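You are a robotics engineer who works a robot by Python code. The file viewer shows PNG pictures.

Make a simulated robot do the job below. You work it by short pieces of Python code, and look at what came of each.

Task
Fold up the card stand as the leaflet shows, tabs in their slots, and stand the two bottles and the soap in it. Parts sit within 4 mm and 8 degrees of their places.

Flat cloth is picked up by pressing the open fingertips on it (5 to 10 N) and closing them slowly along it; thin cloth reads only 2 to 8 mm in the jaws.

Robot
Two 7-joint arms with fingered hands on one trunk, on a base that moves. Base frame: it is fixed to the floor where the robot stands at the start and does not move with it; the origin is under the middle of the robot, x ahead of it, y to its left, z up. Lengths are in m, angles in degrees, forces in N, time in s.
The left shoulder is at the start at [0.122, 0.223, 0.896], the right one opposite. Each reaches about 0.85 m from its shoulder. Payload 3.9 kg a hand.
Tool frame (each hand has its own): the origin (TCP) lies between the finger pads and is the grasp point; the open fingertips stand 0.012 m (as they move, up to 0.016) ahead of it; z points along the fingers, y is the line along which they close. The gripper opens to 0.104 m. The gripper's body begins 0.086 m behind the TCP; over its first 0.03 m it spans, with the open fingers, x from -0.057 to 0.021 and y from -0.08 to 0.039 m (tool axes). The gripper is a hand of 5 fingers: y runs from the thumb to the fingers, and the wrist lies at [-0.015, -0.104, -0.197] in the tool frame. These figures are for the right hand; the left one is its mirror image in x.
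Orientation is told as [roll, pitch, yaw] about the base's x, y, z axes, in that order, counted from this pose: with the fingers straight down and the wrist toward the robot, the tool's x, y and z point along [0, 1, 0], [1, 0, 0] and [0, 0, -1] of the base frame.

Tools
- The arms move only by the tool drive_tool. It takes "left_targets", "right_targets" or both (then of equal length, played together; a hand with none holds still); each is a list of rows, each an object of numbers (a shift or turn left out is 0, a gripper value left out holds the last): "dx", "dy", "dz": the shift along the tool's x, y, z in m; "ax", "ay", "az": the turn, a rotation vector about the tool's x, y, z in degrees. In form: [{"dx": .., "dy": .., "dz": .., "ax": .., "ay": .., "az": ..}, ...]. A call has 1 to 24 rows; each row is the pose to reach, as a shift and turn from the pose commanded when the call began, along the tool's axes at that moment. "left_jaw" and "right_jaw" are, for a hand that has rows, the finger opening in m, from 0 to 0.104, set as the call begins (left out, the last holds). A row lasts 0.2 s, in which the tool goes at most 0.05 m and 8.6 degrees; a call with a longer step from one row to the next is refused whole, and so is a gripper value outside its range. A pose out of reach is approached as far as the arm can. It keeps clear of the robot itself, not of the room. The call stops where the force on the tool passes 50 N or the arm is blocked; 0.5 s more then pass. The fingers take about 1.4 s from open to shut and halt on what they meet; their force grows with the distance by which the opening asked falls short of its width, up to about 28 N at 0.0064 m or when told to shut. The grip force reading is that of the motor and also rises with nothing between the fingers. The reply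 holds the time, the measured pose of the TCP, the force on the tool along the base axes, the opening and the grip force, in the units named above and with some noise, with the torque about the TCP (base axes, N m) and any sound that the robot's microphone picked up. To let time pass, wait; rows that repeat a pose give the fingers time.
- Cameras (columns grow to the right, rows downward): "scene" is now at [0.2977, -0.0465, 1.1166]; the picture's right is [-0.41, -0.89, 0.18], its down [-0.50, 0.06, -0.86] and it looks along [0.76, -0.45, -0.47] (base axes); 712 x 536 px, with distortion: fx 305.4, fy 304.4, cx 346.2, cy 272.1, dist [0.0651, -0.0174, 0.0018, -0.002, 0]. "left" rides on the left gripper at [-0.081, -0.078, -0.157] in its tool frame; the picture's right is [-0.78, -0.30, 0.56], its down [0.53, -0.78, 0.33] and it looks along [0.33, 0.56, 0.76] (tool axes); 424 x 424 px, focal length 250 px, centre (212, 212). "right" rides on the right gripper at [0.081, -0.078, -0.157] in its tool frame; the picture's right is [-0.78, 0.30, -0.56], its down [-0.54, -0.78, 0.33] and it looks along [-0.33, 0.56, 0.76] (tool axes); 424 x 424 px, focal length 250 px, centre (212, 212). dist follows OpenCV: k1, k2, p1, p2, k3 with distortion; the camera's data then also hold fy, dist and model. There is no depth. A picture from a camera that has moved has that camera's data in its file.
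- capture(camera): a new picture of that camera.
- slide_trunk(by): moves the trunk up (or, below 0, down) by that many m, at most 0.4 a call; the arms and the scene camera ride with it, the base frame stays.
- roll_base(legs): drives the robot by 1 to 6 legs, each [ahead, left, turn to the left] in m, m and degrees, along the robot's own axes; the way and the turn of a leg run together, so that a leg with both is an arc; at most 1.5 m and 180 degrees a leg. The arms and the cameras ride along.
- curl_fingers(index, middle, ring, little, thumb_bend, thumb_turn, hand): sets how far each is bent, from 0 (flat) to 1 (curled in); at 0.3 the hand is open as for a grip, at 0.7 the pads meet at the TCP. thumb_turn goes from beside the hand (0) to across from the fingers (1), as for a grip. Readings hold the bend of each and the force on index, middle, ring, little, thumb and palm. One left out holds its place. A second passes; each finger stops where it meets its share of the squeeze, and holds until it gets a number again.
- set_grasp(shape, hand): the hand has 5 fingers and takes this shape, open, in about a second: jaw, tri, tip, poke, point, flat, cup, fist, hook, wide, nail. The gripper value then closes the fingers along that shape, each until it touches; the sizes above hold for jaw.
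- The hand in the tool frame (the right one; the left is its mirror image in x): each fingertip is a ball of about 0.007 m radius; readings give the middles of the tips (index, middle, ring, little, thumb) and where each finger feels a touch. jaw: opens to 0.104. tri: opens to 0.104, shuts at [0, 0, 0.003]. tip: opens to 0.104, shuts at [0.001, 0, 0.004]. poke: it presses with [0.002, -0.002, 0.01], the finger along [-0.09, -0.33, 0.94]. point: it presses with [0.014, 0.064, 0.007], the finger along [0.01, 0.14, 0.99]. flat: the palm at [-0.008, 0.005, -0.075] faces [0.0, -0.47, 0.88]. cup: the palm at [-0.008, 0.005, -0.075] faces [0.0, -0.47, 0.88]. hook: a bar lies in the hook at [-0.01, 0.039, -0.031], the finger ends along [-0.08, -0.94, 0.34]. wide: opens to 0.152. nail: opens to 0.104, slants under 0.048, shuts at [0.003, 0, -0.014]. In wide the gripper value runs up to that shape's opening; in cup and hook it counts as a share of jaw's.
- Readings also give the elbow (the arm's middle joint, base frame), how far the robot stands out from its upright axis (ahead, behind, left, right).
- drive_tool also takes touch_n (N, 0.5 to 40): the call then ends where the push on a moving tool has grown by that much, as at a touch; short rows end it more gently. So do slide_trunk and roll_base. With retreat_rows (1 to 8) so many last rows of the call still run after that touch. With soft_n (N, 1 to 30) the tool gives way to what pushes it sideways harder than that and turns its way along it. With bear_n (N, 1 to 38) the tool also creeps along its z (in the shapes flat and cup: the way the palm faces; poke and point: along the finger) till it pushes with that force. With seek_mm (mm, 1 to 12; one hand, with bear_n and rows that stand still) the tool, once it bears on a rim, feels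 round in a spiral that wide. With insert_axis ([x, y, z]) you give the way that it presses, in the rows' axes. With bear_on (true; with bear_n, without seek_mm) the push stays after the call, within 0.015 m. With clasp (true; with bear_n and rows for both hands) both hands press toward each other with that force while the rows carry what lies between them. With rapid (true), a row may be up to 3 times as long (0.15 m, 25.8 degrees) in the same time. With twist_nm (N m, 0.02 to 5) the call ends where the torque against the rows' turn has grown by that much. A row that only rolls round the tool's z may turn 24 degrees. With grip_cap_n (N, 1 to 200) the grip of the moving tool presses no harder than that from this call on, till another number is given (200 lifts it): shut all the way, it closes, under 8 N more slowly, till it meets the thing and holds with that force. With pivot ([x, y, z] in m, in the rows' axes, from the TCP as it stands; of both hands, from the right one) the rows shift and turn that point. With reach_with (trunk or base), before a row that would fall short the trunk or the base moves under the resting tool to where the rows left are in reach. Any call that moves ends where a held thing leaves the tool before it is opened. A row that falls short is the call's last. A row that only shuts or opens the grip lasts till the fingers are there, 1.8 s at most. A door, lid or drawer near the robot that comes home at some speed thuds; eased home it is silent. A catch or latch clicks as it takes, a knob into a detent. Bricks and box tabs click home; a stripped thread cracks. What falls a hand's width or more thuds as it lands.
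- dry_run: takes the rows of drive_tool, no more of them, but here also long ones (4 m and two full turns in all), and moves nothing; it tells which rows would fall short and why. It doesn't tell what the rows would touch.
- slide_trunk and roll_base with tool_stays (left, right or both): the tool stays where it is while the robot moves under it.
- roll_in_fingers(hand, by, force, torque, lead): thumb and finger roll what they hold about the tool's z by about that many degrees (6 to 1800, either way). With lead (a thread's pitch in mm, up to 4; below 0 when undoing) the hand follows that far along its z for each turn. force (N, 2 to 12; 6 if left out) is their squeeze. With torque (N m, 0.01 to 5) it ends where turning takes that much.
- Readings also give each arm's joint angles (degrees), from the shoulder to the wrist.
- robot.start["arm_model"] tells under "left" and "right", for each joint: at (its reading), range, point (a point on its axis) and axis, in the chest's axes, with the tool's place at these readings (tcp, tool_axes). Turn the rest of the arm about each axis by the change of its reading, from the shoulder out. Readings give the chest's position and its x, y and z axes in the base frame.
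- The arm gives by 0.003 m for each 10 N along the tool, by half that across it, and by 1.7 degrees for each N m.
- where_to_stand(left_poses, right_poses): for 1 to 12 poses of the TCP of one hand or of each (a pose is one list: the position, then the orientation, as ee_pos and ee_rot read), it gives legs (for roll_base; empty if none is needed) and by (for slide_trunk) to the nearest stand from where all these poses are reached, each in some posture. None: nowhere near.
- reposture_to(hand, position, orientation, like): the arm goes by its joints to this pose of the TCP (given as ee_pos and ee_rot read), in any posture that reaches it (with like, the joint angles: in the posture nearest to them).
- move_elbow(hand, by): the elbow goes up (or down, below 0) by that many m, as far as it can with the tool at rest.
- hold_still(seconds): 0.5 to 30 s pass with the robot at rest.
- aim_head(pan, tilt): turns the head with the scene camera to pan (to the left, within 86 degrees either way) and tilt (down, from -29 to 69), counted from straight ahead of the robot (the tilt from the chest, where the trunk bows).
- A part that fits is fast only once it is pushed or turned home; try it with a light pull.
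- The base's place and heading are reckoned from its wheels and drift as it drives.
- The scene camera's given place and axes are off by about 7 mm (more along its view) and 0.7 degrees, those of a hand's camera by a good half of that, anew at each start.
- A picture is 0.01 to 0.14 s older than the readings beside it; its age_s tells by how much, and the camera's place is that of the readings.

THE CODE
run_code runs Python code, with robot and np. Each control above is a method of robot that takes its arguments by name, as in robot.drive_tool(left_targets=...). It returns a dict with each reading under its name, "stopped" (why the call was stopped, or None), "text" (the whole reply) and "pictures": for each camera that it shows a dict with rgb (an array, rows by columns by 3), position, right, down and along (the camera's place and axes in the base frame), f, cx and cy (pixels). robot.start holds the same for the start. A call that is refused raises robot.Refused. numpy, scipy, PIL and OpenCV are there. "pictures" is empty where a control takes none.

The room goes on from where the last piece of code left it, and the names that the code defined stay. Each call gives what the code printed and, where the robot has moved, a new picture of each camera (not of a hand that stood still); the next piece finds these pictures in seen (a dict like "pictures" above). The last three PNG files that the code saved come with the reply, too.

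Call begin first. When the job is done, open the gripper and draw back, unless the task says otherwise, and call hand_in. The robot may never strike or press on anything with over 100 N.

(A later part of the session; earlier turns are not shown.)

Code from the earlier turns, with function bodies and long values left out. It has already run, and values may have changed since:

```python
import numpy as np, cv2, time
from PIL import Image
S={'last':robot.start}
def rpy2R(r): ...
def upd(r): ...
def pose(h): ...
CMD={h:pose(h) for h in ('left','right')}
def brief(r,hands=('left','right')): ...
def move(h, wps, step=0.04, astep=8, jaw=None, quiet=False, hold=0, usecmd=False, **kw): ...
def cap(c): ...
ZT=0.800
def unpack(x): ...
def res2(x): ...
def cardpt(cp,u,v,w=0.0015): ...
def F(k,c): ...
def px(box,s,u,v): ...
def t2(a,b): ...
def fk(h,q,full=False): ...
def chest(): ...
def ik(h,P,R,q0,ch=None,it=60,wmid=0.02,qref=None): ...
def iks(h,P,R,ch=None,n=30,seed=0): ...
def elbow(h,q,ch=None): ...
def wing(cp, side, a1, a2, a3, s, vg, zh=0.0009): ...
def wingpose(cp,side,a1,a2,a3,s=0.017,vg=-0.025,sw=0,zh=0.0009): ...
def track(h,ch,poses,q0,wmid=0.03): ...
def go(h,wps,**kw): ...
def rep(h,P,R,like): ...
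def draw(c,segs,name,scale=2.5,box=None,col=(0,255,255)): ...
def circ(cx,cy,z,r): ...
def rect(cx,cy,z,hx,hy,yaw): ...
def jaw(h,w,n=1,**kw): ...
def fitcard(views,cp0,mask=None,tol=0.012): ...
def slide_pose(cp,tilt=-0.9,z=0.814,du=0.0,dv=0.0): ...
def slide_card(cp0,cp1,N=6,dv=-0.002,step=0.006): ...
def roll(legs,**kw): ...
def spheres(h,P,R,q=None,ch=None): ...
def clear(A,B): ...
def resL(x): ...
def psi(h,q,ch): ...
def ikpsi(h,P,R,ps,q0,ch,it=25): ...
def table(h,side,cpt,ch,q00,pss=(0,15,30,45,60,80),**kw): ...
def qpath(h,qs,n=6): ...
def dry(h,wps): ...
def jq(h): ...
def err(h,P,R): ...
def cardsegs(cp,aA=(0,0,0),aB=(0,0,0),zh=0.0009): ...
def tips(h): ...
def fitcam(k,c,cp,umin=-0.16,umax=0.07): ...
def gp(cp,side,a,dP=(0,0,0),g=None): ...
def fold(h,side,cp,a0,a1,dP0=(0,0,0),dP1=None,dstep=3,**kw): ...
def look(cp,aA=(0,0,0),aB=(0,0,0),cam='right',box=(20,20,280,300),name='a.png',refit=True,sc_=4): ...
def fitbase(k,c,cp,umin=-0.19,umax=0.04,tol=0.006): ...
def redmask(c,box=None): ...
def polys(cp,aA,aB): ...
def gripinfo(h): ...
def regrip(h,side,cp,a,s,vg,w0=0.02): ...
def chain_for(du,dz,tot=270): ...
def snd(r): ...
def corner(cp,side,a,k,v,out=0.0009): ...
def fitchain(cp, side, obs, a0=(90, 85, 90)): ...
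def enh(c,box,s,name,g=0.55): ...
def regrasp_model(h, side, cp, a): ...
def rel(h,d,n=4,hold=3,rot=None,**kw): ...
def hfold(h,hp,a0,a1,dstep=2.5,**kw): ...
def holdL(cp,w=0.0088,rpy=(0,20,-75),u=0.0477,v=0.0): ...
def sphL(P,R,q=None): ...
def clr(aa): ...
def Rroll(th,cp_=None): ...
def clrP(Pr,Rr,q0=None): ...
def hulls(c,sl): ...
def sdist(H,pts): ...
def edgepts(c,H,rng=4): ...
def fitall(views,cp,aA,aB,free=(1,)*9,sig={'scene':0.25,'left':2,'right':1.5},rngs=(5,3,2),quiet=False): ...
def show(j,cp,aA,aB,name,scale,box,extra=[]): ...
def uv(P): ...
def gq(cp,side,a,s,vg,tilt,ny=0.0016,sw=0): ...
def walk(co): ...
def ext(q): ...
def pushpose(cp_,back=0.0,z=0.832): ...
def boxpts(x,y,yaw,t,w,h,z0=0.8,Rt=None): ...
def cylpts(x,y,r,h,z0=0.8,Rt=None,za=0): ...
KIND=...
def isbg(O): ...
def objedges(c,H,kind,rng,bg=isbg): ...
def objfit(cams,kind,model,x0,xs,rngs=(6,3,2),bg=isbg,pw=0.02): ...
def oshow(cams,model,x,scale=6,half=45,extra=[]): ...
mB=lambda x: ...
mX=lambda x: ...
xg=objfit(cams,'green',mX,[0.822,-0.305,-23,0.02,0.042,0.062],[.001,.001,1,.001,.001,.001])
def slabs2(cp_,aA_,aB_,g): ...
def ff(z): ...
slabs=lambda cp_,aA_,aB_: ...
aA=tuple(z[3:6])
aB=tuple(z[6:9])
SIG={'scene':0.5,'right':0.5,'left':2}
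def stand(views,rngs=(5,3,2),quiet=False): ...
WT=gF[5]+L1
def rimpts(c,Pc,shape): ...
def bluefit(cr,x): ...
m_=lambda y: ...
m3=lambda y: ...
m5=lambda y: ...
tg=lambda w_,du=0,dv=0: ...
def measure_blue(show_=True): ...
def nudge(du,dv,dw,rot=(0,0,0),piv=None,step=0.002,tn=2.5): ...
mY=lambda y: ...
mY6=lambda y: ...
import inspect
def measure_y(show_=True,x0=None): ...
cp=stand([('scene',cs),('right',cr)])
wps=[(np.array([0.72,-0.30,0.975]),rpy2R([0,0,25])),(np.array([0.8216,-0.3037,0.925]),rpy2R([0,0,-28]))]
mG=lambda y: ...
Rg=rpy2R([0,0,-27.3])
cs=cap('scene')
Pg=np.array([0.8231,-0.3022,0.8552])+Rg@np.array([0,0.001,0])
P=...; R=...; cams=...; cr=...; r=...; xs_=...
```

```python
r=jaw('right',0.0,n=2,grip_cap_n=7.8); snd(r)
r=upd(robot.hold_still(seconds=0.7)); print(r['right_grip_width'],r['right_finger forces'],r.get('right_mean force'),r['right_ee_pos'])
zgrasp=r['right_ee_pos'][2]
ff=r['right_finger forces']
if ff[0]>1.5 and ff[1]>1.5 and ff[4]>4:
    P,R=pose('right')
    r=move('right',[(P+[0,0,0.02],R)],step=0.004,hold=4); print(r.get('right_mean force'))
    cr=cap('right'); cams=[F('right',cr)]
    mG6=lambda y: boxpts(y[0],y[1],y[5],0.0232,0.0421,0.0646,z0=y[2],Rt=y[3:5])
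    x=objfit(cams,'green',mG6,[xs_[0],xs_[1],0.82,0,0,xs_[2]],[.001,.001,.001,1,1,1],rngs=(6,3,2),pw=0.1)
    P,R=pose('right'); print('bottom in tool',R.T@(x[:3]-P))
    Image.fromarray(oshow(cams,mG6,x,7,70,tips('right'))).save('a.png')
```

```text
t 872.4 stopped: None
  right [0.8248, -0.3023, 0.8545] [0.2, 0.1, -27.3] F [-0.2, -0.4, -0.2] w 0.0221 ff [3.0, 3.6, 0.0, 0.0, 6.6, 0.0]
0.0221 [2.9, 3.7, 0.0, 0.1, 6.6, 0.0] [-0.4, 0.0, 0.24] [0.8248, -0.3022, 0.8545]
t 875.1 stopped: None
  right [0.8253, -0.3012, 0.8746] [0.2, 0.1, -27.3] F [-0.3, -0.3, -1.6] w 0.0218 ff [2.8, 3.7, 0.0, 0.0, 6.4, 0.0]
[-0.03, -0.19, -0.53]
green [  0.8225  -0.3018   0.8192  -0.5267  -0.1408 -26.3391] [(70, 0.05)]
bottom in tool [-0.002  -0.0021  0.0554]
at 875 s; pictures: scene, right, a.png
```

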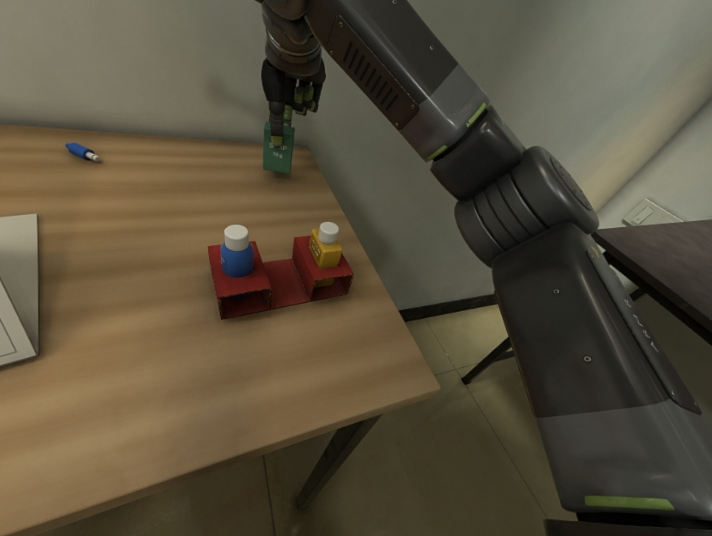

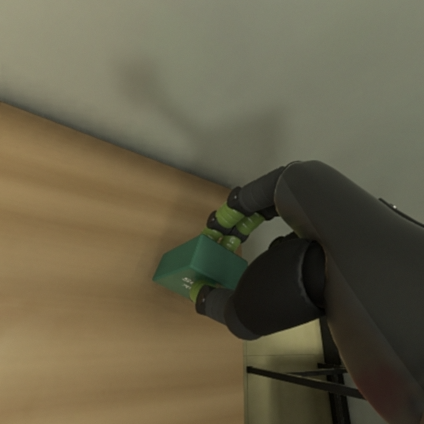

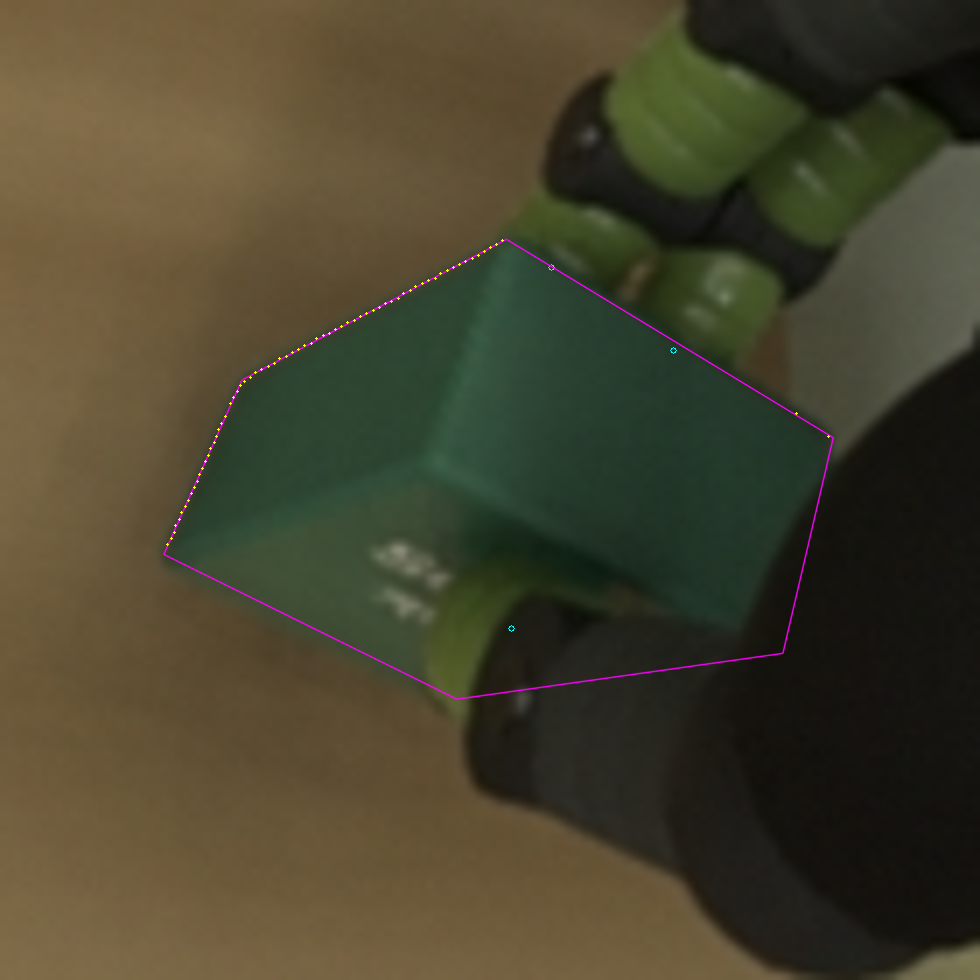

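```python
bt=np.array([-0.0018,-0.0021,0.0548])
P,R=pose('right')
Rp=rpy2R([0,0,-6.6])
Pt=cardpt(cp,0.0005,0,0.105)-Rp@bt
wps=[(np.r_[P[:2],0.965],R),(np.r_[Pt[:2],0.965],Rp),(Pt,Rp)]
r=go('right',wps,step=0.018,astep=4,hold=3); jq('right')
cs=cap('scene'); cr=cap('right'); c1=stand([('scene',cs),('right',cr)],rngs=(8,5,3,2)); c2=stand([('right',cr)],rngs=(8,5,3,2)); c3=stand([('scene',cs)],rngs=(8,5,3,2))
```

```text
t 880.0 stopped: None
  right [0.6042, -0.2246, 0.9589] [-0.2, -0.2, -6.7] F [-0.6, 0.5, -0.7] w 0.0208 ff [2.8, 3.6, 0.1, 0.0, 6.4, 0.0]
  q [146.1, 44.9, -76.5, 111.1, 88.8, -104.3, 70.7] elbow [0.4198, -0.4903, 1.0251] psi 87
stand [ 0.5998 -0.2256] yaw -5.47 [('scene', 180, 0.08), ('right', 187, 0.06)]
stand [ 0.5997 -0.2248] yaw -5.47 [('right', 188, 0.06)]
stand [ 0.601 -0.227] yaw -5.48 [('scene', 179, 0.08)]
at 880 s; pictures: scene, right
```

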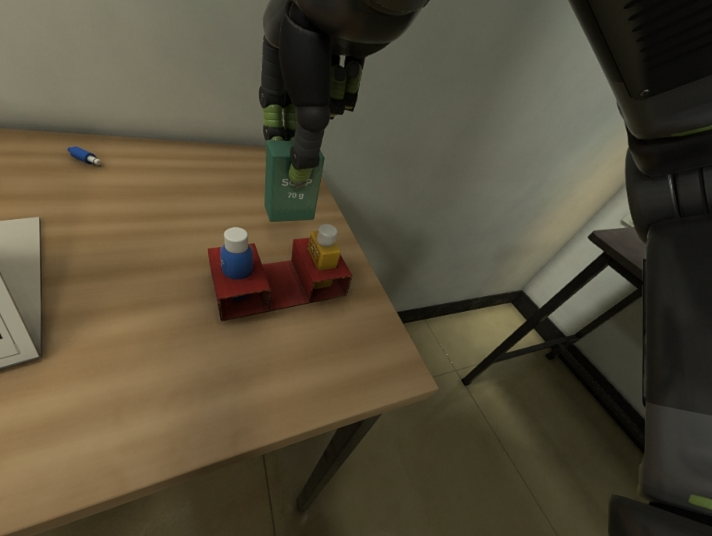

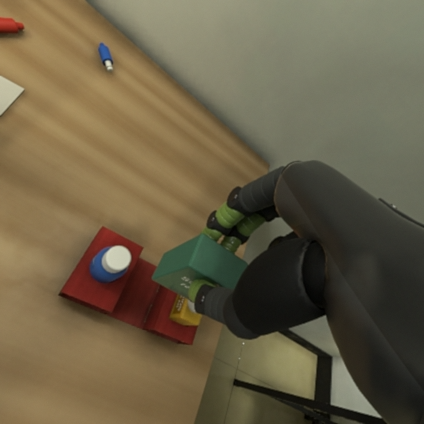

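```python
cp=c1
P,R=CMD['right']; b=uv(P+R@bt); print(b)
r=nudge(0.0008-b[0],-b[1],0,step=0.002)
r=nudge(0,0,0.049-b[2],step=0.005,tn=2); brief(r,('right',))
def measure_g(show_=True,z=None):
    cs=cap('scene'); cr=cap('right'); c_=stand([('scene',cs),('right',cr)]); cams=S['cams']
    P,R=pose('right'); b0=P+R@bt
    yaw=np.degrees(np.arctan2(R[1,1],R[0,1]))+1
    anybg=lambda O: O[0]>O[1]*1.1 and O[0]>45
    x=objfit(cams,'green',mG6,[b0[0],b0[1],b0[2],0,0,yaw],[.001,.001,.001,1,1,1],rngs=(6,4,2),pw=0.05,bg=anybg)
    d=x[:3]-np.r_[c_[:2],ZT]; u_=-d[0]*np.sin(c_[2])+d[1]*np.cos(c_[2]); v_=d[0]*np.cos(c_[2])+d[1]*np.sin(c_[2])
    print('bottom u %.4f v %.4f w %.4f tilt'%(u_,v_,d[2]),np.round(x[3:5],1),'dyaw %.1f'%(x[5]-np.degrees(c_[2])),' pred w %.4f'%(b0[2]-ZT))
    ex=[cardpt(c_,np.array([uu,uu]),np.array([-.03,.03]),WT) for uu in (0.0238,-0.0218)]
    if show_: Image.fromarray(oshow(cams,mG6,x,6,62,ex)).save('a.png')
    S['pics']=(cs,cr)
    return c_,u_,v_,d[2],x
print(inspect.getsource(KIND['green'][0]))
out=measure_g()
```

```text
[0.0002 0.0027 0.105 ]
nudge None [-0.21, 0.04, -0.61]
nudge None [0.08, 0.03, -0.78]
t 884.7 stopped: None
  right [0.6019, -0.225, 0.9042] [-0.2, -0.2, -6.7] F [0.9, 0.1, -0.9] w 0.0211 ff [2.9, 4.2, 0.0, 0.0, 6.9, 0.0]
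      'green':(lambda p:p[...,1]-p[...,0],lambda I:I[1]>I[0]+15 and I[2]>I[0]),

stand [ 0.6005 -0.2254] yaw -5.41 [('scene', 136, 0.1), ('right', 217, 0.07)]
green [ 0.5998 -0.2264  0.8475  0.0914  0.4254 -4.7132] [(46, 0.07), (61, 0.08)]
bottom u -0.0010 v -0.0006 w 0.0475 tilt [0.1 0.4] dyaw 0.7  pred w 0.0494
at 885 s; pictures: scene, right, a.png
```

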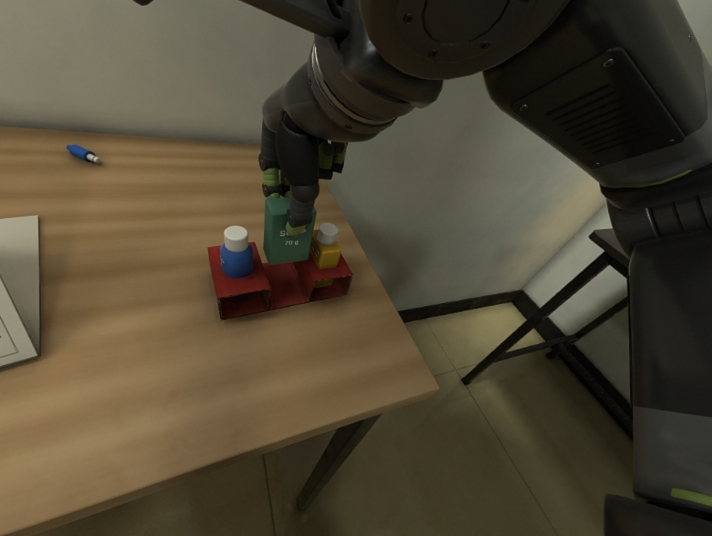

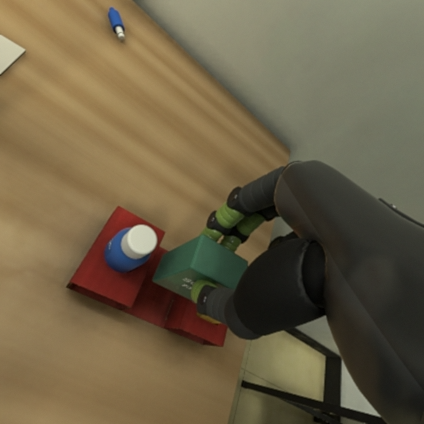

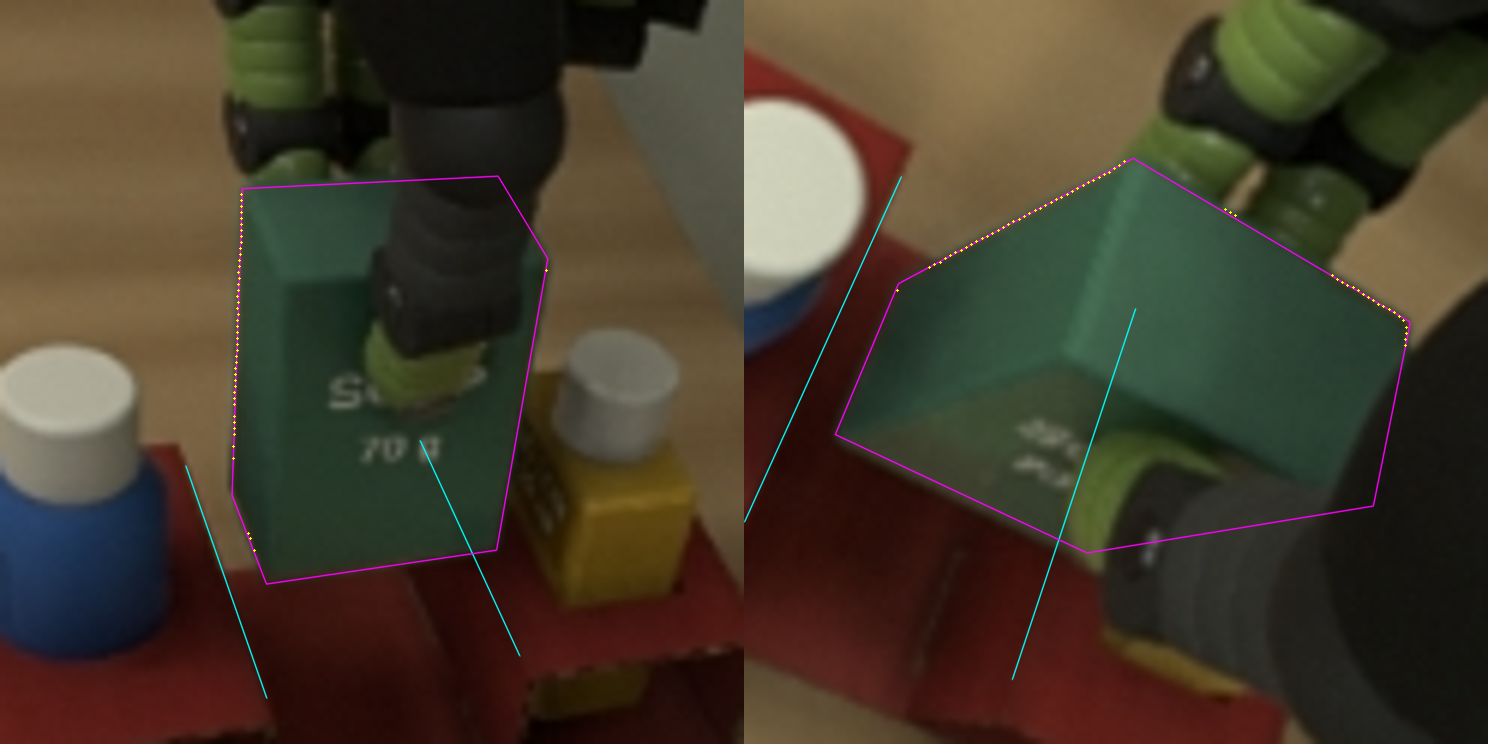

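```python
KIND['green']=(KIND['green'][0],lambda I:I[1]>0.93*I[0] and I[2]>0.55*I[1] and I[1]>28)
def measure_g(show_=True,z=None):
    cs=cap('scene'); cr=cap('right'); c_=stand([('scene',cs),('right',cr)]); cams=S['cams']
    P,R=pose('right'); b0=P+R@bt
    yaw=np.degrees(np.arctan2(R[1,1],R[0,1]))+1
    anybg=lambda O: O[0]>O[1]*1.18 and O[0]>25
    x=objfit(cams,'green',mG6,[b0[0],b0[1],b0[2],0,0,yaw],[.001,.001,.001,1,1,1],rngs=(5,3,2),pw=0.05,bg=anybg)
    d=x[:3]-np.r_[c_[:2],ZT]; u_=-d[0]*np.sin(c_[2])+d[1]*np.cos(c_[2]); v_=d[0]*np.cos(c_[2])+d[1]*np.sin(c_[2])
    print('bottom u %.4f v %.4f w %.4f tilt'%(u_,v_,d[2]),np.round(x[3:5],1),'dyaw %.1f'%(x[5]-np.degrees(c_[2])),' pred w %.4f'%(b0[2]-ZT))
    ex=[cardpt(c_,np.array([uu,uu]),np.array([-.0355,.0355]),WT) for uu in (0.0238,-0.0218)]
    if show_: Image.fromarray(oshow(cams,mG6,x,6,70,ex)).save('a.png')
    S['pics']=(cs,cr)
    return c_,u_,v_,d[2],x
out=measure_g()
cs,cr=S['pics']
for k,c in (('scene',cs),('right',cr)):
    c_=stand([(k,c)]); cams=S['cams']; x0=out[4]
    m=lambda y: mG6([y[0],y[1],ZT+0.0488,0,0,y[2]])
    x=objfit(cams,'green',m,[x0[0],x0[1],x0[5]],[.001,.001,1],rngs=(5,3,2),pw=0.05,bg=lambda O: O[0]>O[1]*1.18 and O[0]>25)
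    d=x[:2]-c_[:2]; print(k,'u %.4f v %.4f'%(-d[0]*np.sin(c_[2])+d[1]*np.cos(c_[2]),d[0]*np.cos(c_[2])+d[1]*np.sin(c_[2])))
```

```text
stand [ 0.6005 -0.2254] yaw -5.41 [('scene', 136, 0.1), ('right', 206, 0.08)]
green [ 0.5982 -0.2256  0.8496  0.1617  0.554  -5.8628] [(155, 0.1), (92, 0.13)]
bottom u -0.0004 v -0.0023 w 0.0496 tilt [0.2 0.6] dyaw -0.4  pred w 0.0494
stand [ 0.6019 -0.2279] yaw -5.33 [('scene', 133, 0.09)]
green [ 0.6005 -0.2283 -5.2424] [(152, 0.1)]
scene u -0.0006 v -0.0014
stand [ 0.6006 -0.2241] yaw -5.44 [('right', 141, 0.07)]
green [ 0.5985 -0.2245 -5.8333] [(90, 0.14)]
right u -0.0006 v -0.0020
at 885 s; pictures: a.png
```

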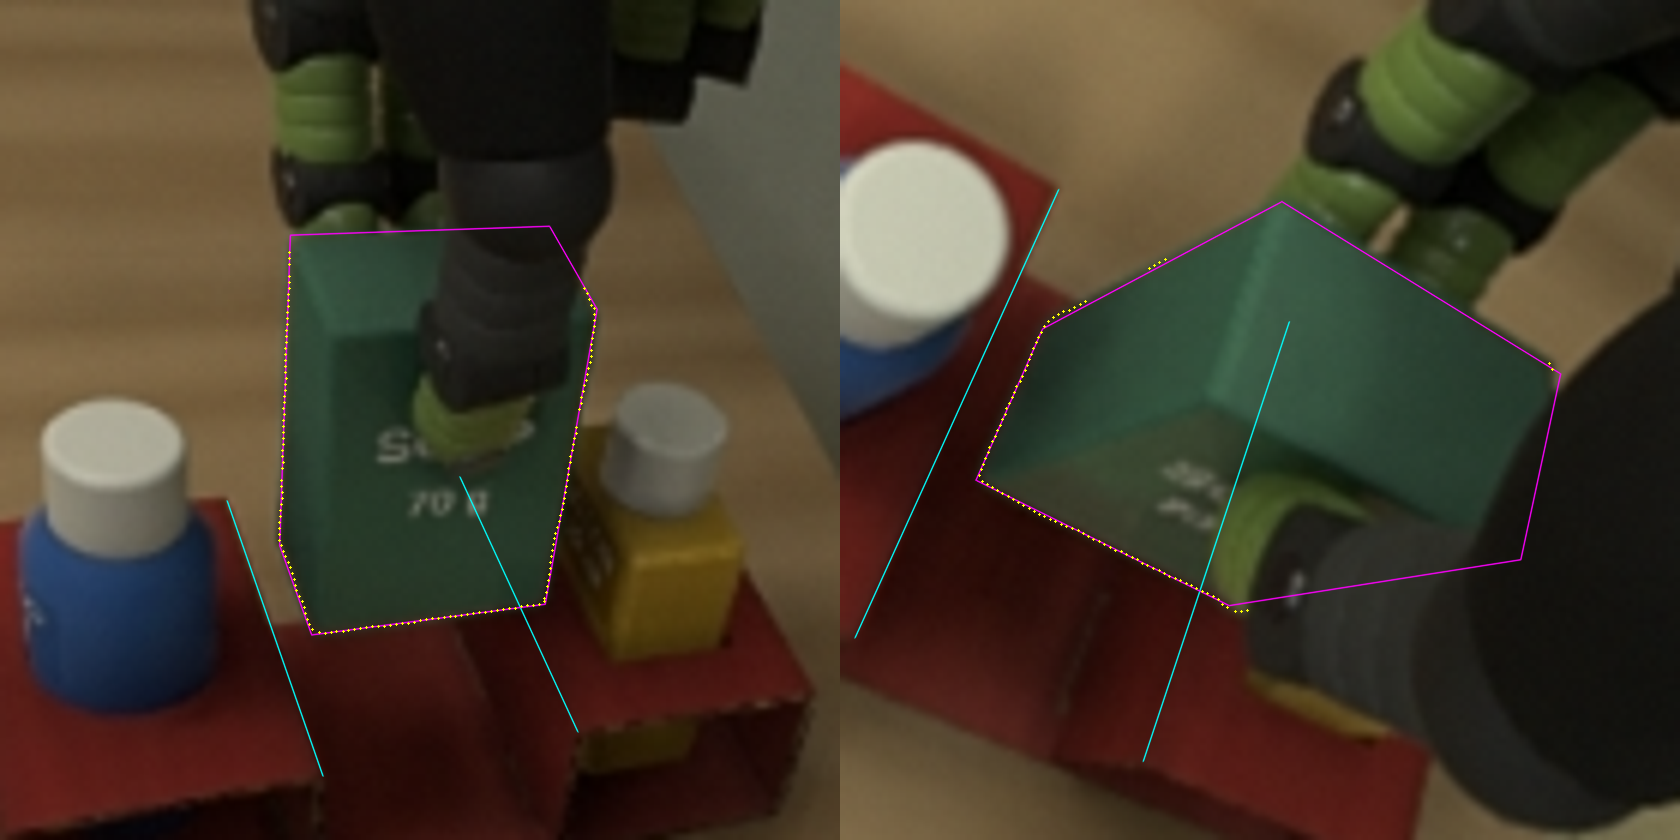

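```python
cp=out[0]
mG6=lambda y: boxpts(y[0],y[1],y[5],0.0238,0.0420,0.0646,z0=y[2],Rt=y[3:5])
def percam(w):
    cs,cr=S['pics']
    for k,c in (('scene',cs),('right',cr)):
        c_=stand([(k,c)],quiet=True); cams=S['cams']; x0=out[4]
        m=lambda y: mG6([y[0],y[1],ZT+w,0,0,y[2]])
        x=objfit(cams,'green',m,[x0[0],x0[1],x0[5]],[.001,.001,1],rngs=(5,3,2),pw=0.05,bg=lambda O: O[0]>O[1]*1.12 and O[0]>25)
        d=x[:2]-c_[:2]; print(k,'u %.4f v %.4f'%(-d[0]*np.sin(c_[2])+d[1]*np.cos(c_[2]),d[0]*np.cos(c_[2])+d[1]*np.sin(c_[2])))
r=nudge(0.0014,0.0013,-0.006,step=0.001,tn=1.5); brief(r,('right',))
out=measure_g(); percam(pose('right')[0][2]-0.0548-ZT)
```

```text
nudge None [0.04, -0.05, -0.79]
t 887.1 stopped: None
  right [0.6038, -0.2232, 0.8986] [-0.2, -0.2, -6.7] F [-0.2, 0.8, -1.1] w 0.0206 ff [2.8, 3.6, 0.0, 0.1, 6.6, 0.0]
stand [ 0.6012 -0.2263] yaw -5.39 [('scene', 128, 0.08), ('right', 215, 0.09)]
green [ 0.6011 -0.2246  0.8435  0.3524  0.4392 -6.3071] [(155, 0.13), (88, 0.13)]
bottom u 0.0017 v -0.0002 w 0.0435 tilt [0.4 0.4] dyaw -0.9  pred w 0.0438
green [ 0.6012 -0.2257 -6.2426] [(160, 0.11)]
scene u 0.0016 v -0.0002
green [ 0.6013 -0.224  -6.3583] [(132, 0.11)]
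right u 0.0018 v -0.0003
at 887 s; pictures: scene, right, a.png
```

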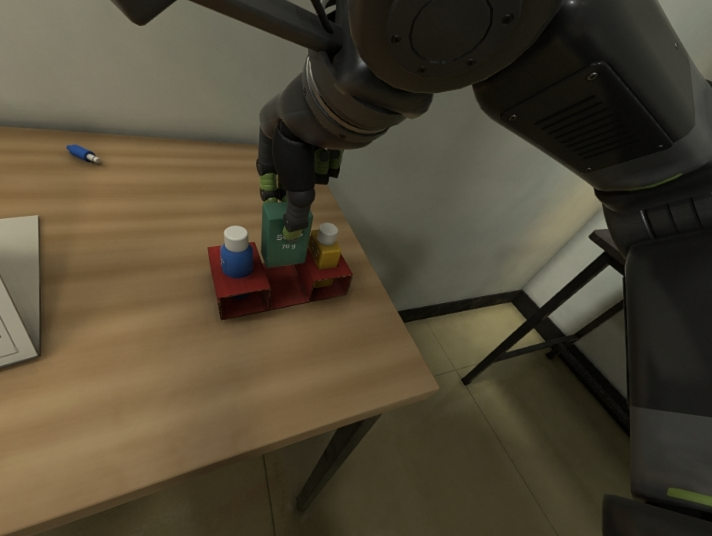

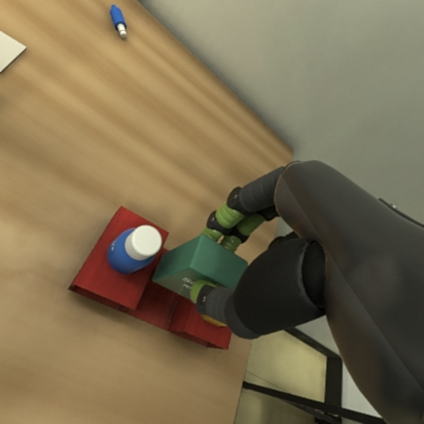

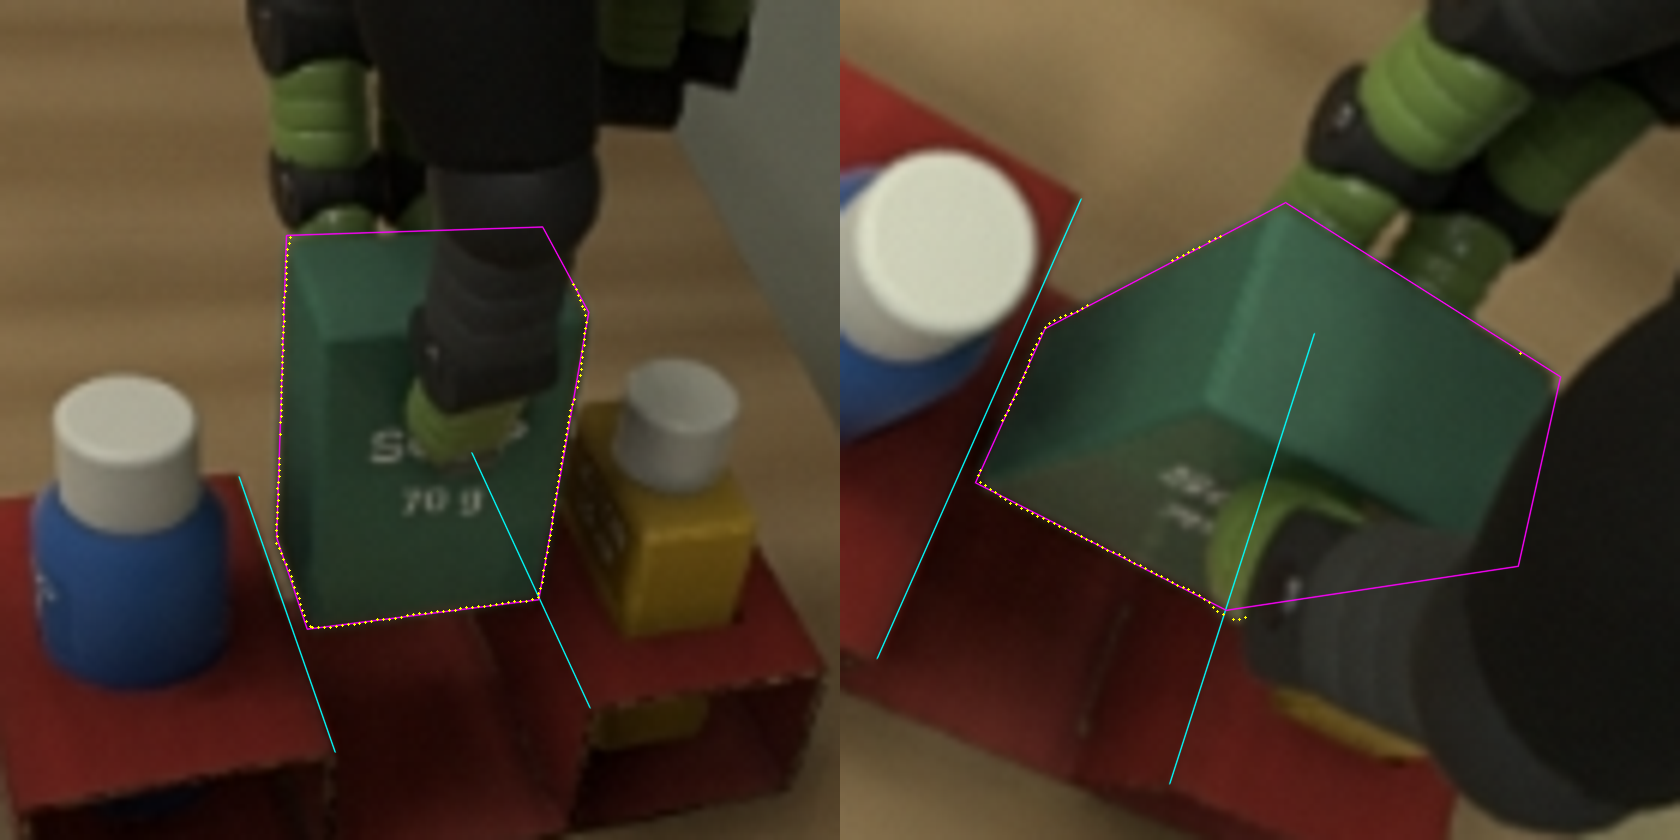

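```python
cp=out[0]
print(CMD['right'][0],pose('right')[0])
r=nudge(-0.0002,0,-0.011,step=0.0006,tn=1.3); brief(r,('right',))
cs=cap('scene'); cr=cap('right'); S['pics']=(cs,cr); c_=stand([('scene',cs),('right',cr)])
def zoom(cs,cr,bs=(200,190,370,330),br=(60,190,250,360)):
    a=cv2.resize(cs['rgb'][bs[1]:bs[3],bs[0]:bs[2]],None,fx=6,fy=6,interpolation=cv2.INTER_CUBIC)
    s=a.shape[0]/(br[3]-br[1]); b=cv2.resize(cr['rgb'][br[1]:br[3],br[0]:br[2]],(int((br[2]-br[0])*s),a.shape[0]),interpolation=cv2.INTER_CUBIC)
    im=np.hstack([a,b]); Image.fromarray((255*(im/255.)**0.65).astype(np.uint8)).save('a.png')
zoom(cs,cr)
```

```text
[ 0.6036 -0.2219  0.8978] [ 0.6038 -0.2232  0.8986]
nudge None [-0.25, 0.17, -0.64]
t 891.9 stopped: None
  right [0.6034, -0.2239, 0.8857] [-0.2, -0.1, -6.7] F [0.1, 0.6, -0.6] w 0.0219 ff [3.1, 3.3, 0.0, 0.0, 6.3, 0.0]
stand [ 0.6013 -0.2262] yaw -5.47 [('scene', 127, 0.09), ('right', 210, 0.1)]
at 892 s; pictures: scene, right, a.png
```

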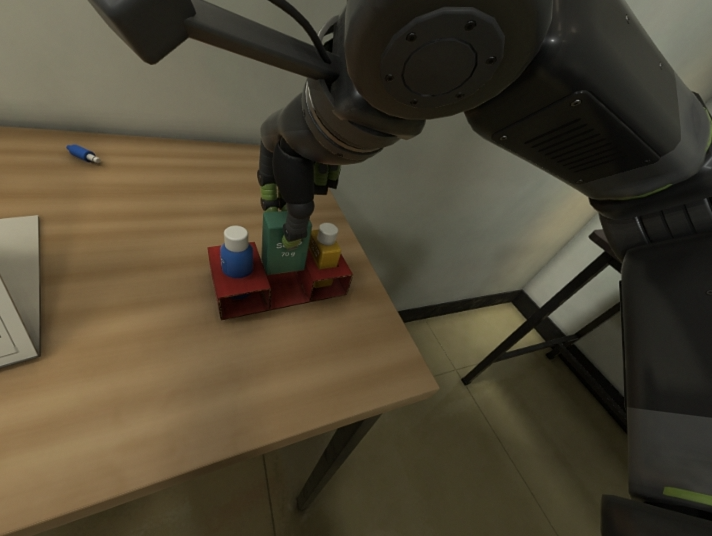

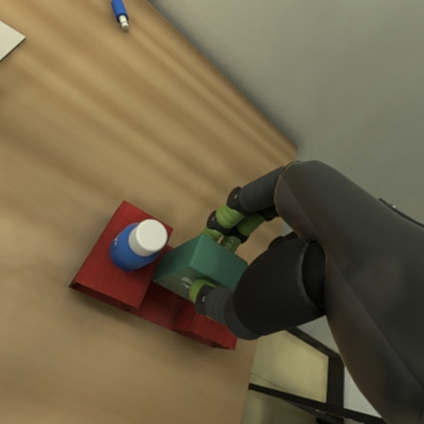

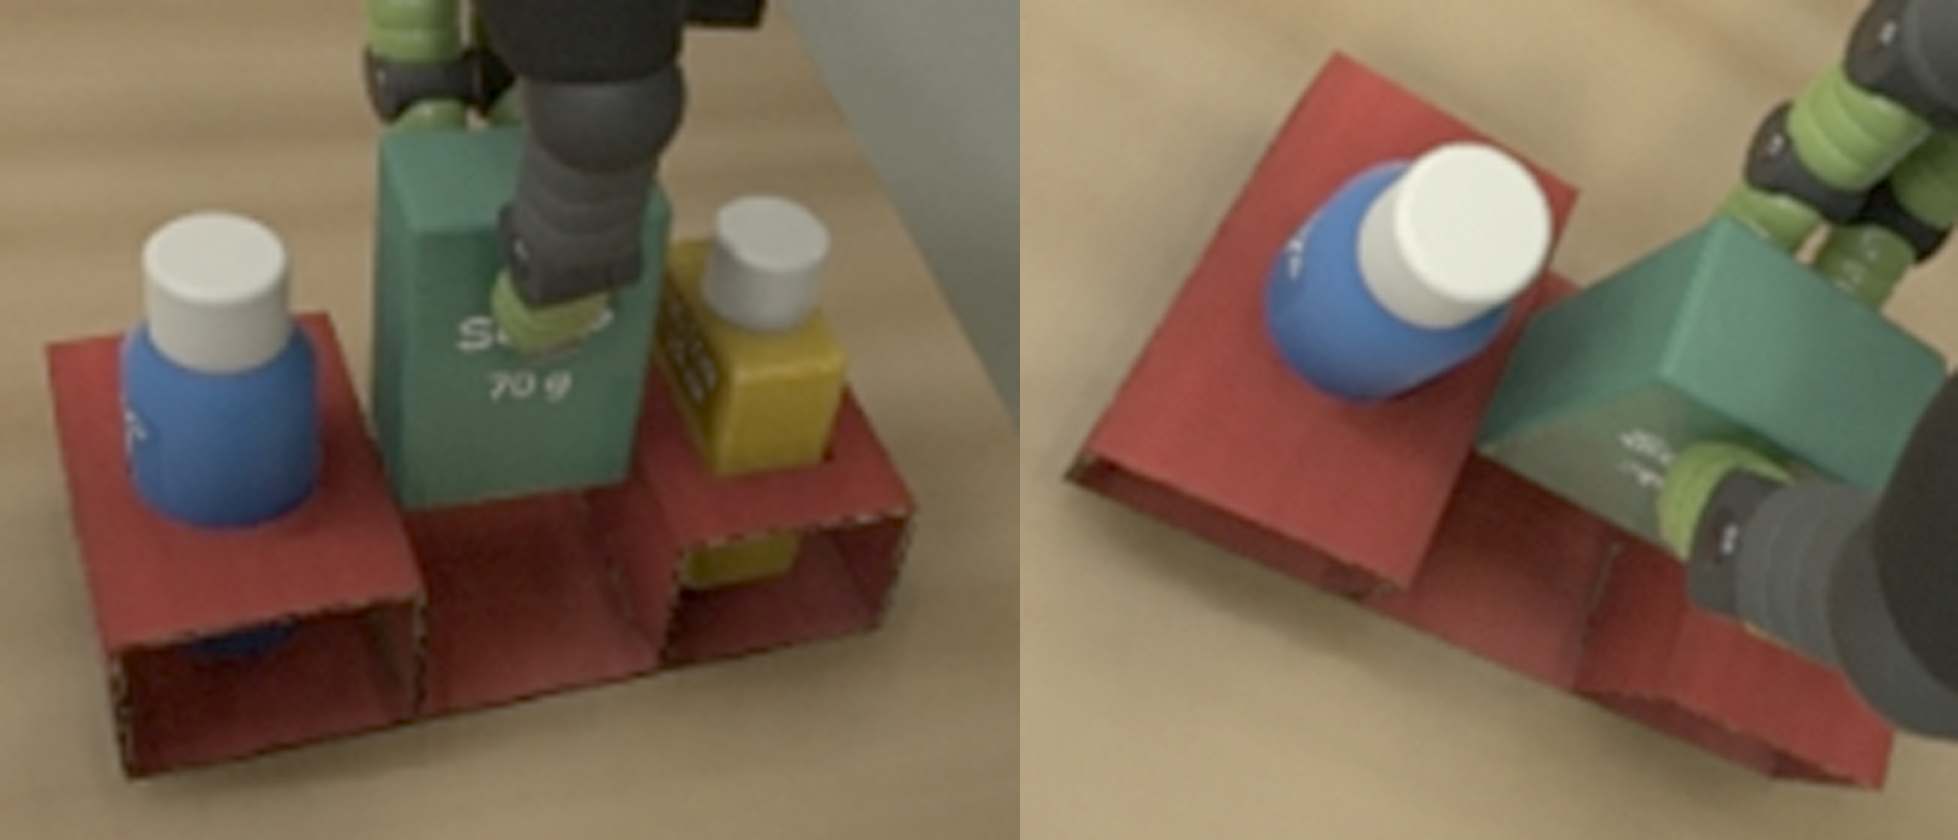

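```python
r=nudge(-0.0006,0,-0.020,step=0.001,tn=1.3); brief(r,('right',))
out=measure_g(False); percam(pose('right')[0][2]-0.0548-ZT)
cs,cr=S['pics']; zoom(cs,cr,bs=(200,170,370,330))
```

```text
nudge None [-0.12, 0.13, -0.5]
t 897.3 stopped: None
  right [0.6037, -0.2242, 0.8677] [-0.2, -0.2, -6.7] F [-0.1, -0.7, -0.4] w 0.0225 ff [3.1, 3.2, 0.0, 0.1, 6.4, 0.0]
stand [ 0.6007 -0.2253] yaw -5.39 [('scene', 122, 0.08), ('right', 179, 0.08)]
green [ 0.6009 -0.2244  0.8107  1.5232  0.4676 -6.137 ] [(65, 0.1), (44, 0.11)]
bottom u 0.0009 v 0.0001 w 0.0107 tilt [1.5 0.5] dyaw -0.7  pred w 0.0129
green [ 0.6008 -0.2268 -7.39  ] [(67, 0.13)]
scene u 0.0005 v -0.0012
green [  0.6027  -0.2261 -17.7005] [(76, 0.38)]
right u -0.0014 v 0.0018
at 897 s; pictures: scene, right
```

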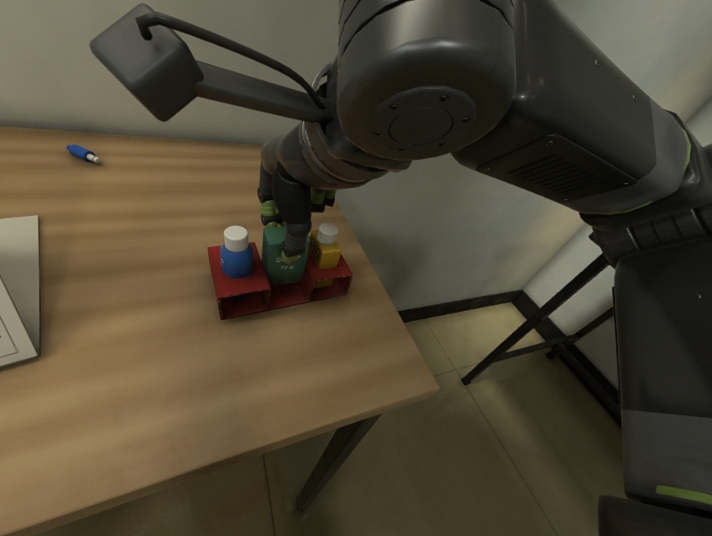

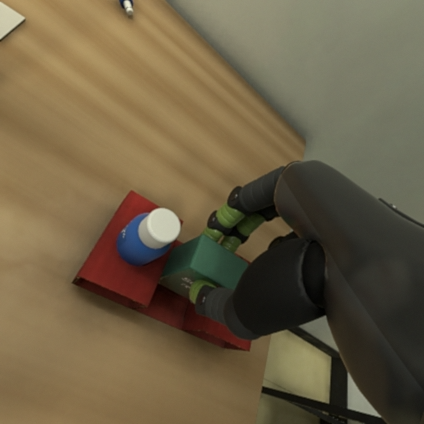

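```python
r=nudge(-0.0002,0.0002,-0.004,step=0.001,tn=1.3)
if not r['stopped']:
    r=nudge(0,0,-0.008,step=0.00045,tn=1.5)
brief(r,('right',))
r=upd(robot.hold_still(seconds=1.0)); print(r.get('right_mean force'),r['right_finger forces'],r['right_ee_pos'])
cs=cap('scene'); cr=cap('right'); S['pics']=(cs,cr); zoom(cs,cr,bs=(200,170,370,330))
```

```text
nudge None [-0.24, 0.04, -0.63]
nudge stopped in row 16 (right hand): the force on the tool changed by as much as was asked; the commanded pose now lies on the row's line, as far along as the tool got None
t 903.0 stopped: stopped in row 16 (right hand): the force on the tool changed by as much as was asked; the commanded pose now lies on the row's line, as far along as the tool got
  right [0.6029, -0.2252, 0.8574] [-0.2, -0.1, -6.7] F [-0.5, 1.0, 0.6] w 0.023 ff [2.8, 3.7, 0.1, 0.1, 6.7, 0.0]
[0.21, 0.54, 0.47] [2.7, 4.0, 0.0, 0.0, 6.5, 0.1] [0.603, -0.2253, 0.8574]
at 904 s; pictures: scene, right
```

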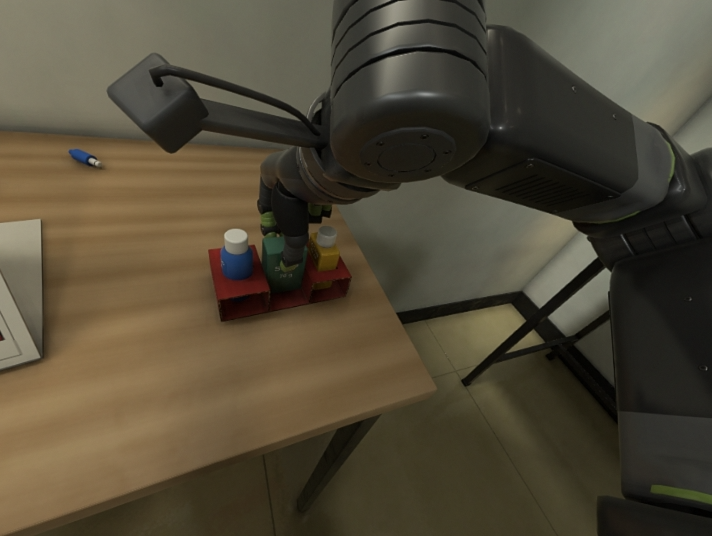

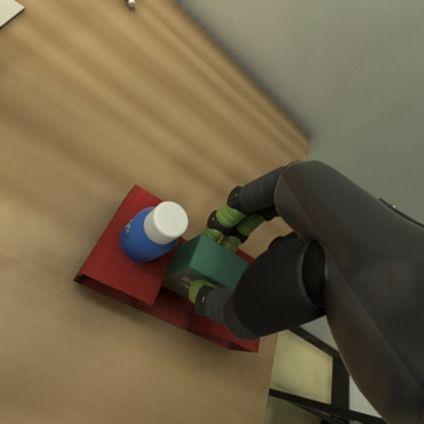

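```python
r=jaw('right',0.030,n=3); snd(r)
r=jaw('right',0.044,n=3); snd(r)
if max(r['right_finger forces'][:5])<0.6:
    P,R=pose('right')
    r=move('right',[(P+[0,0,0.03],R)],step=0.004,touch_n=3); snd(r)
    if not r['stopped']:
        r=move('right',[(P+[0,0,0.095],R)],step=0.01,hold=2,usecmd=True); snd(r)
cs=cap('scene'); cr=cap('right'); cp=stand([('scene',cs),('right',cr)]); V1=[('scene',cs),('right',cr)]
zoom(cs,cr,bs=(200,190,370,330),br=(40,200,230,370))
```

```text
t 905.8 stopped: None
  right [0.603, -0.2255, 0.8572] [-0.2, -0.2, -6.7] F [0.4, -0.3, -0.2] w 0.0298 ff [0.0, 0.0, 0.0, 0.1, 0.0, 0.0]
t 906.9 stopped: None
  right [0.603, -0.2254, 0.8572] [-0.2, -0.2, -6.7] F [0.1, -0.4, -1.1] w 0.0429 ff [0.1, 0.0, 0.0, 0.1, 0.1, 0.0]
t 908.9 stopped: None
  right [0.6038, -0.2249, 0.8864] [-0.2, -0.2, -6.7] F [0.5, -0.2, -0.2] w 0.0429 ff [0.1, 0.0, 0.0, 0.0, 0.0, 0.0]
t 910.8 stopped: None
  right [0.6042, -0.2241, 0.9532] [-0.2, -0.2, -6.7] F [-0.6, 0.2, -0.4] w 0.0429 ff [0.0, 0.1, 0.0, 0.0, 0.0, 0.0]
stand [ 0.6008 -0.2268] yaw -5.68 [('scene', 129, 0.07), ('right', 211, 0.08)]
at 911 s; pictures: scene, right, a.png
```

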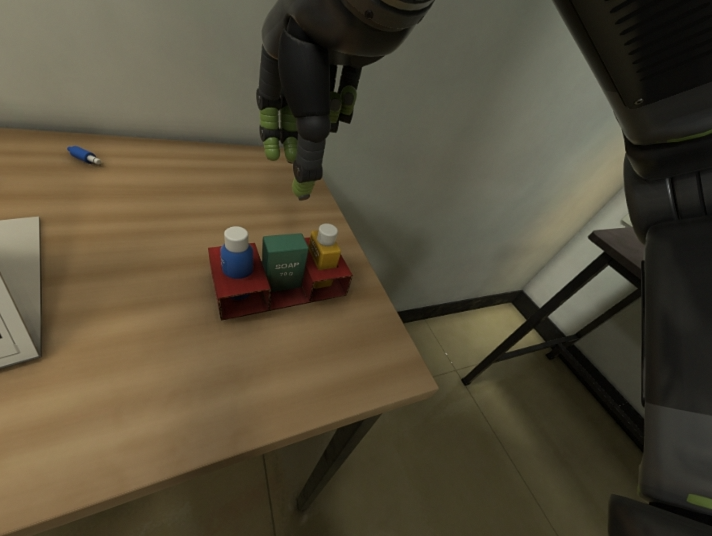

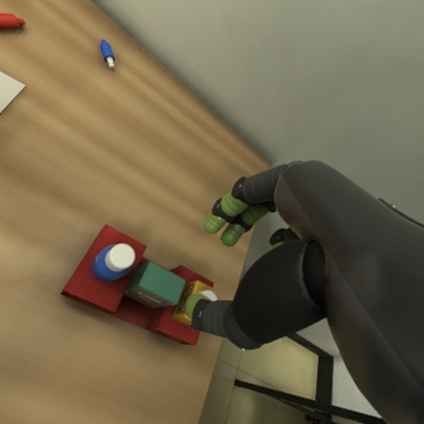

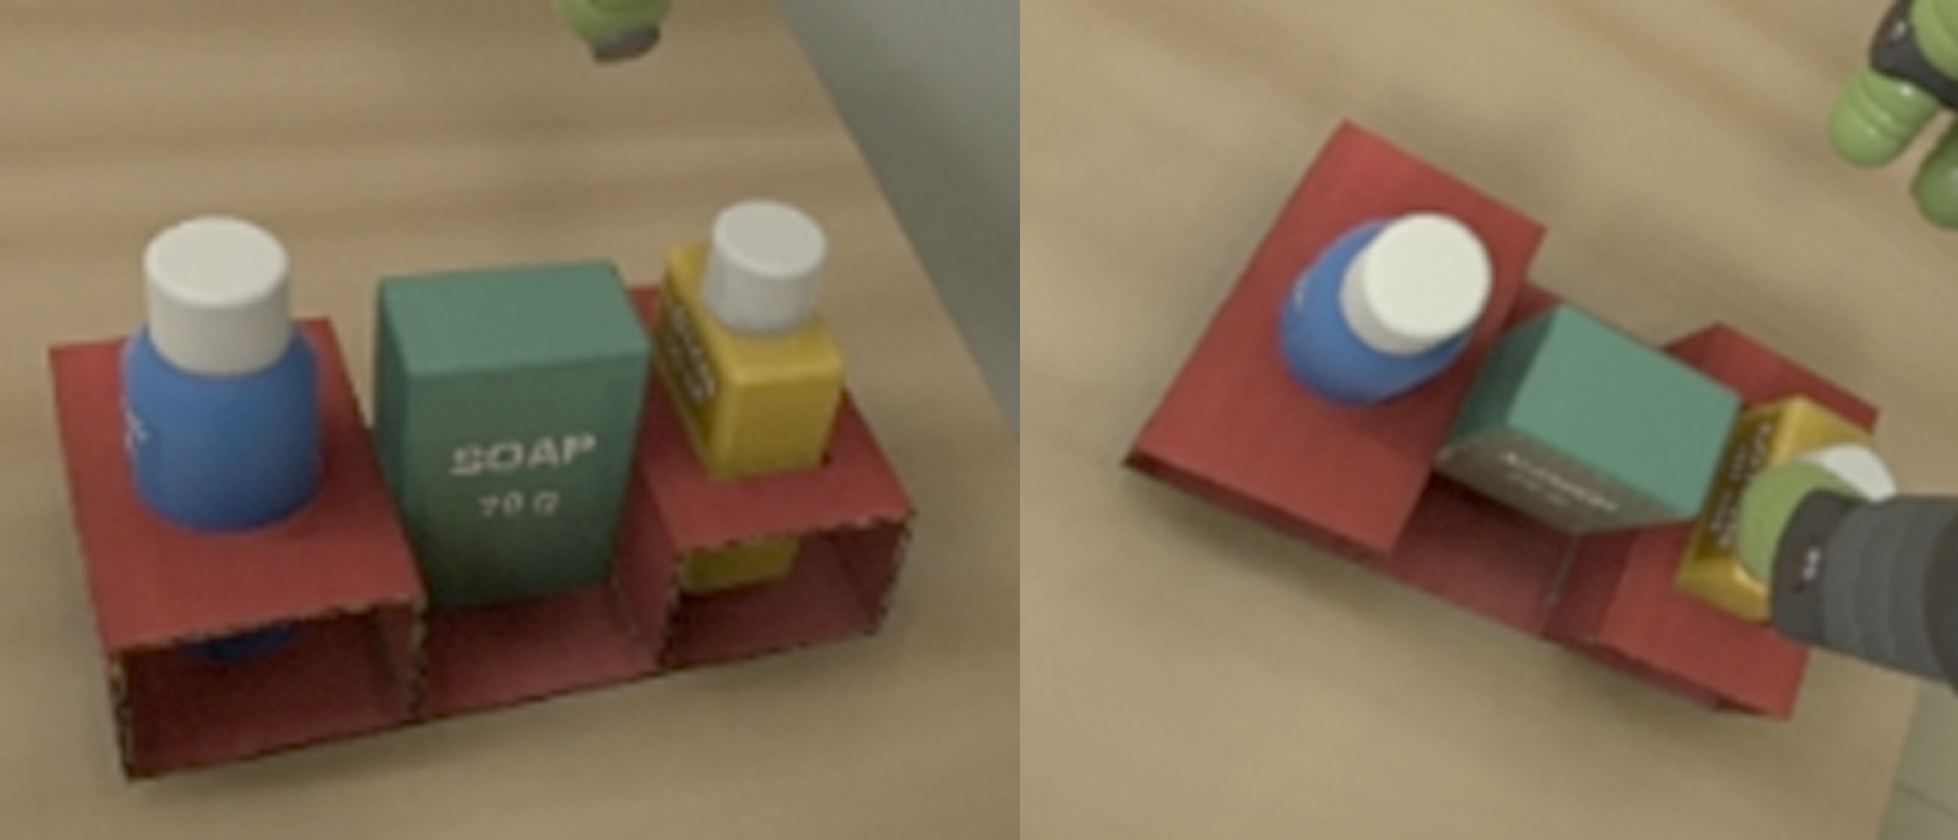

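```python
V2=[]
for P_,yw in (((0.655,-0.285,0.955),5),((0.665,-0.235,0.955),55)):
    r=go('right',[(np.array(P_),rpy2R([0,0,yw]))],step=0.02,astep=5,hold=3)
    V2.append(('right',cap('right')))
cs=cap('scene')
views=[('scene',cs),V1[1]]+V2
cpf,aAf,aBf=fitall(views,cp,aA,aB,sig=SIG)
Image.fromarray(np.hstack([cv2.resize(v[1]['rgb'][130:380,0:250],None,fx=3.6,fy=3.6,interpolation=cv2.INTER_CUBIC) for v in V2])).save('a.png')
```

```text
t 912.3 stopped: None
  right [0.6547, -0.2864, 0.954] [0.2, 0.3, 4.9] F [-0.8, -0.3, 0.5] w 0.0429 ff [0.0, 0.1, 0.0, 0.1, 0.0, 0.1]
t 915.2 stopped: None
  right [0.6658, -0.2342, 0.9554] [-0.4, -0.3, 55.4] F [-0.3, 1.1, -0.1] w 0.0429 ff [0.0, 0.0, 0.1, 0.0, 0.1, 0.0]
cp [ 0.6012 -0.2265] yaw -5.73 A [89.1 90.4 89.3] B [92.1 87.4 91.6] [('scene', 140, 0.08), ('right', 212, 0.07), ('right', 252, 0.06), ('right', 245, 0.08)]
   side 1 edge u 0.0241 z 0.0026 sum 268.8
   side -1 edge u 0.0237 z 0.0026 sum 271.1
at 915 s; pictures: scene, right, a.png
```

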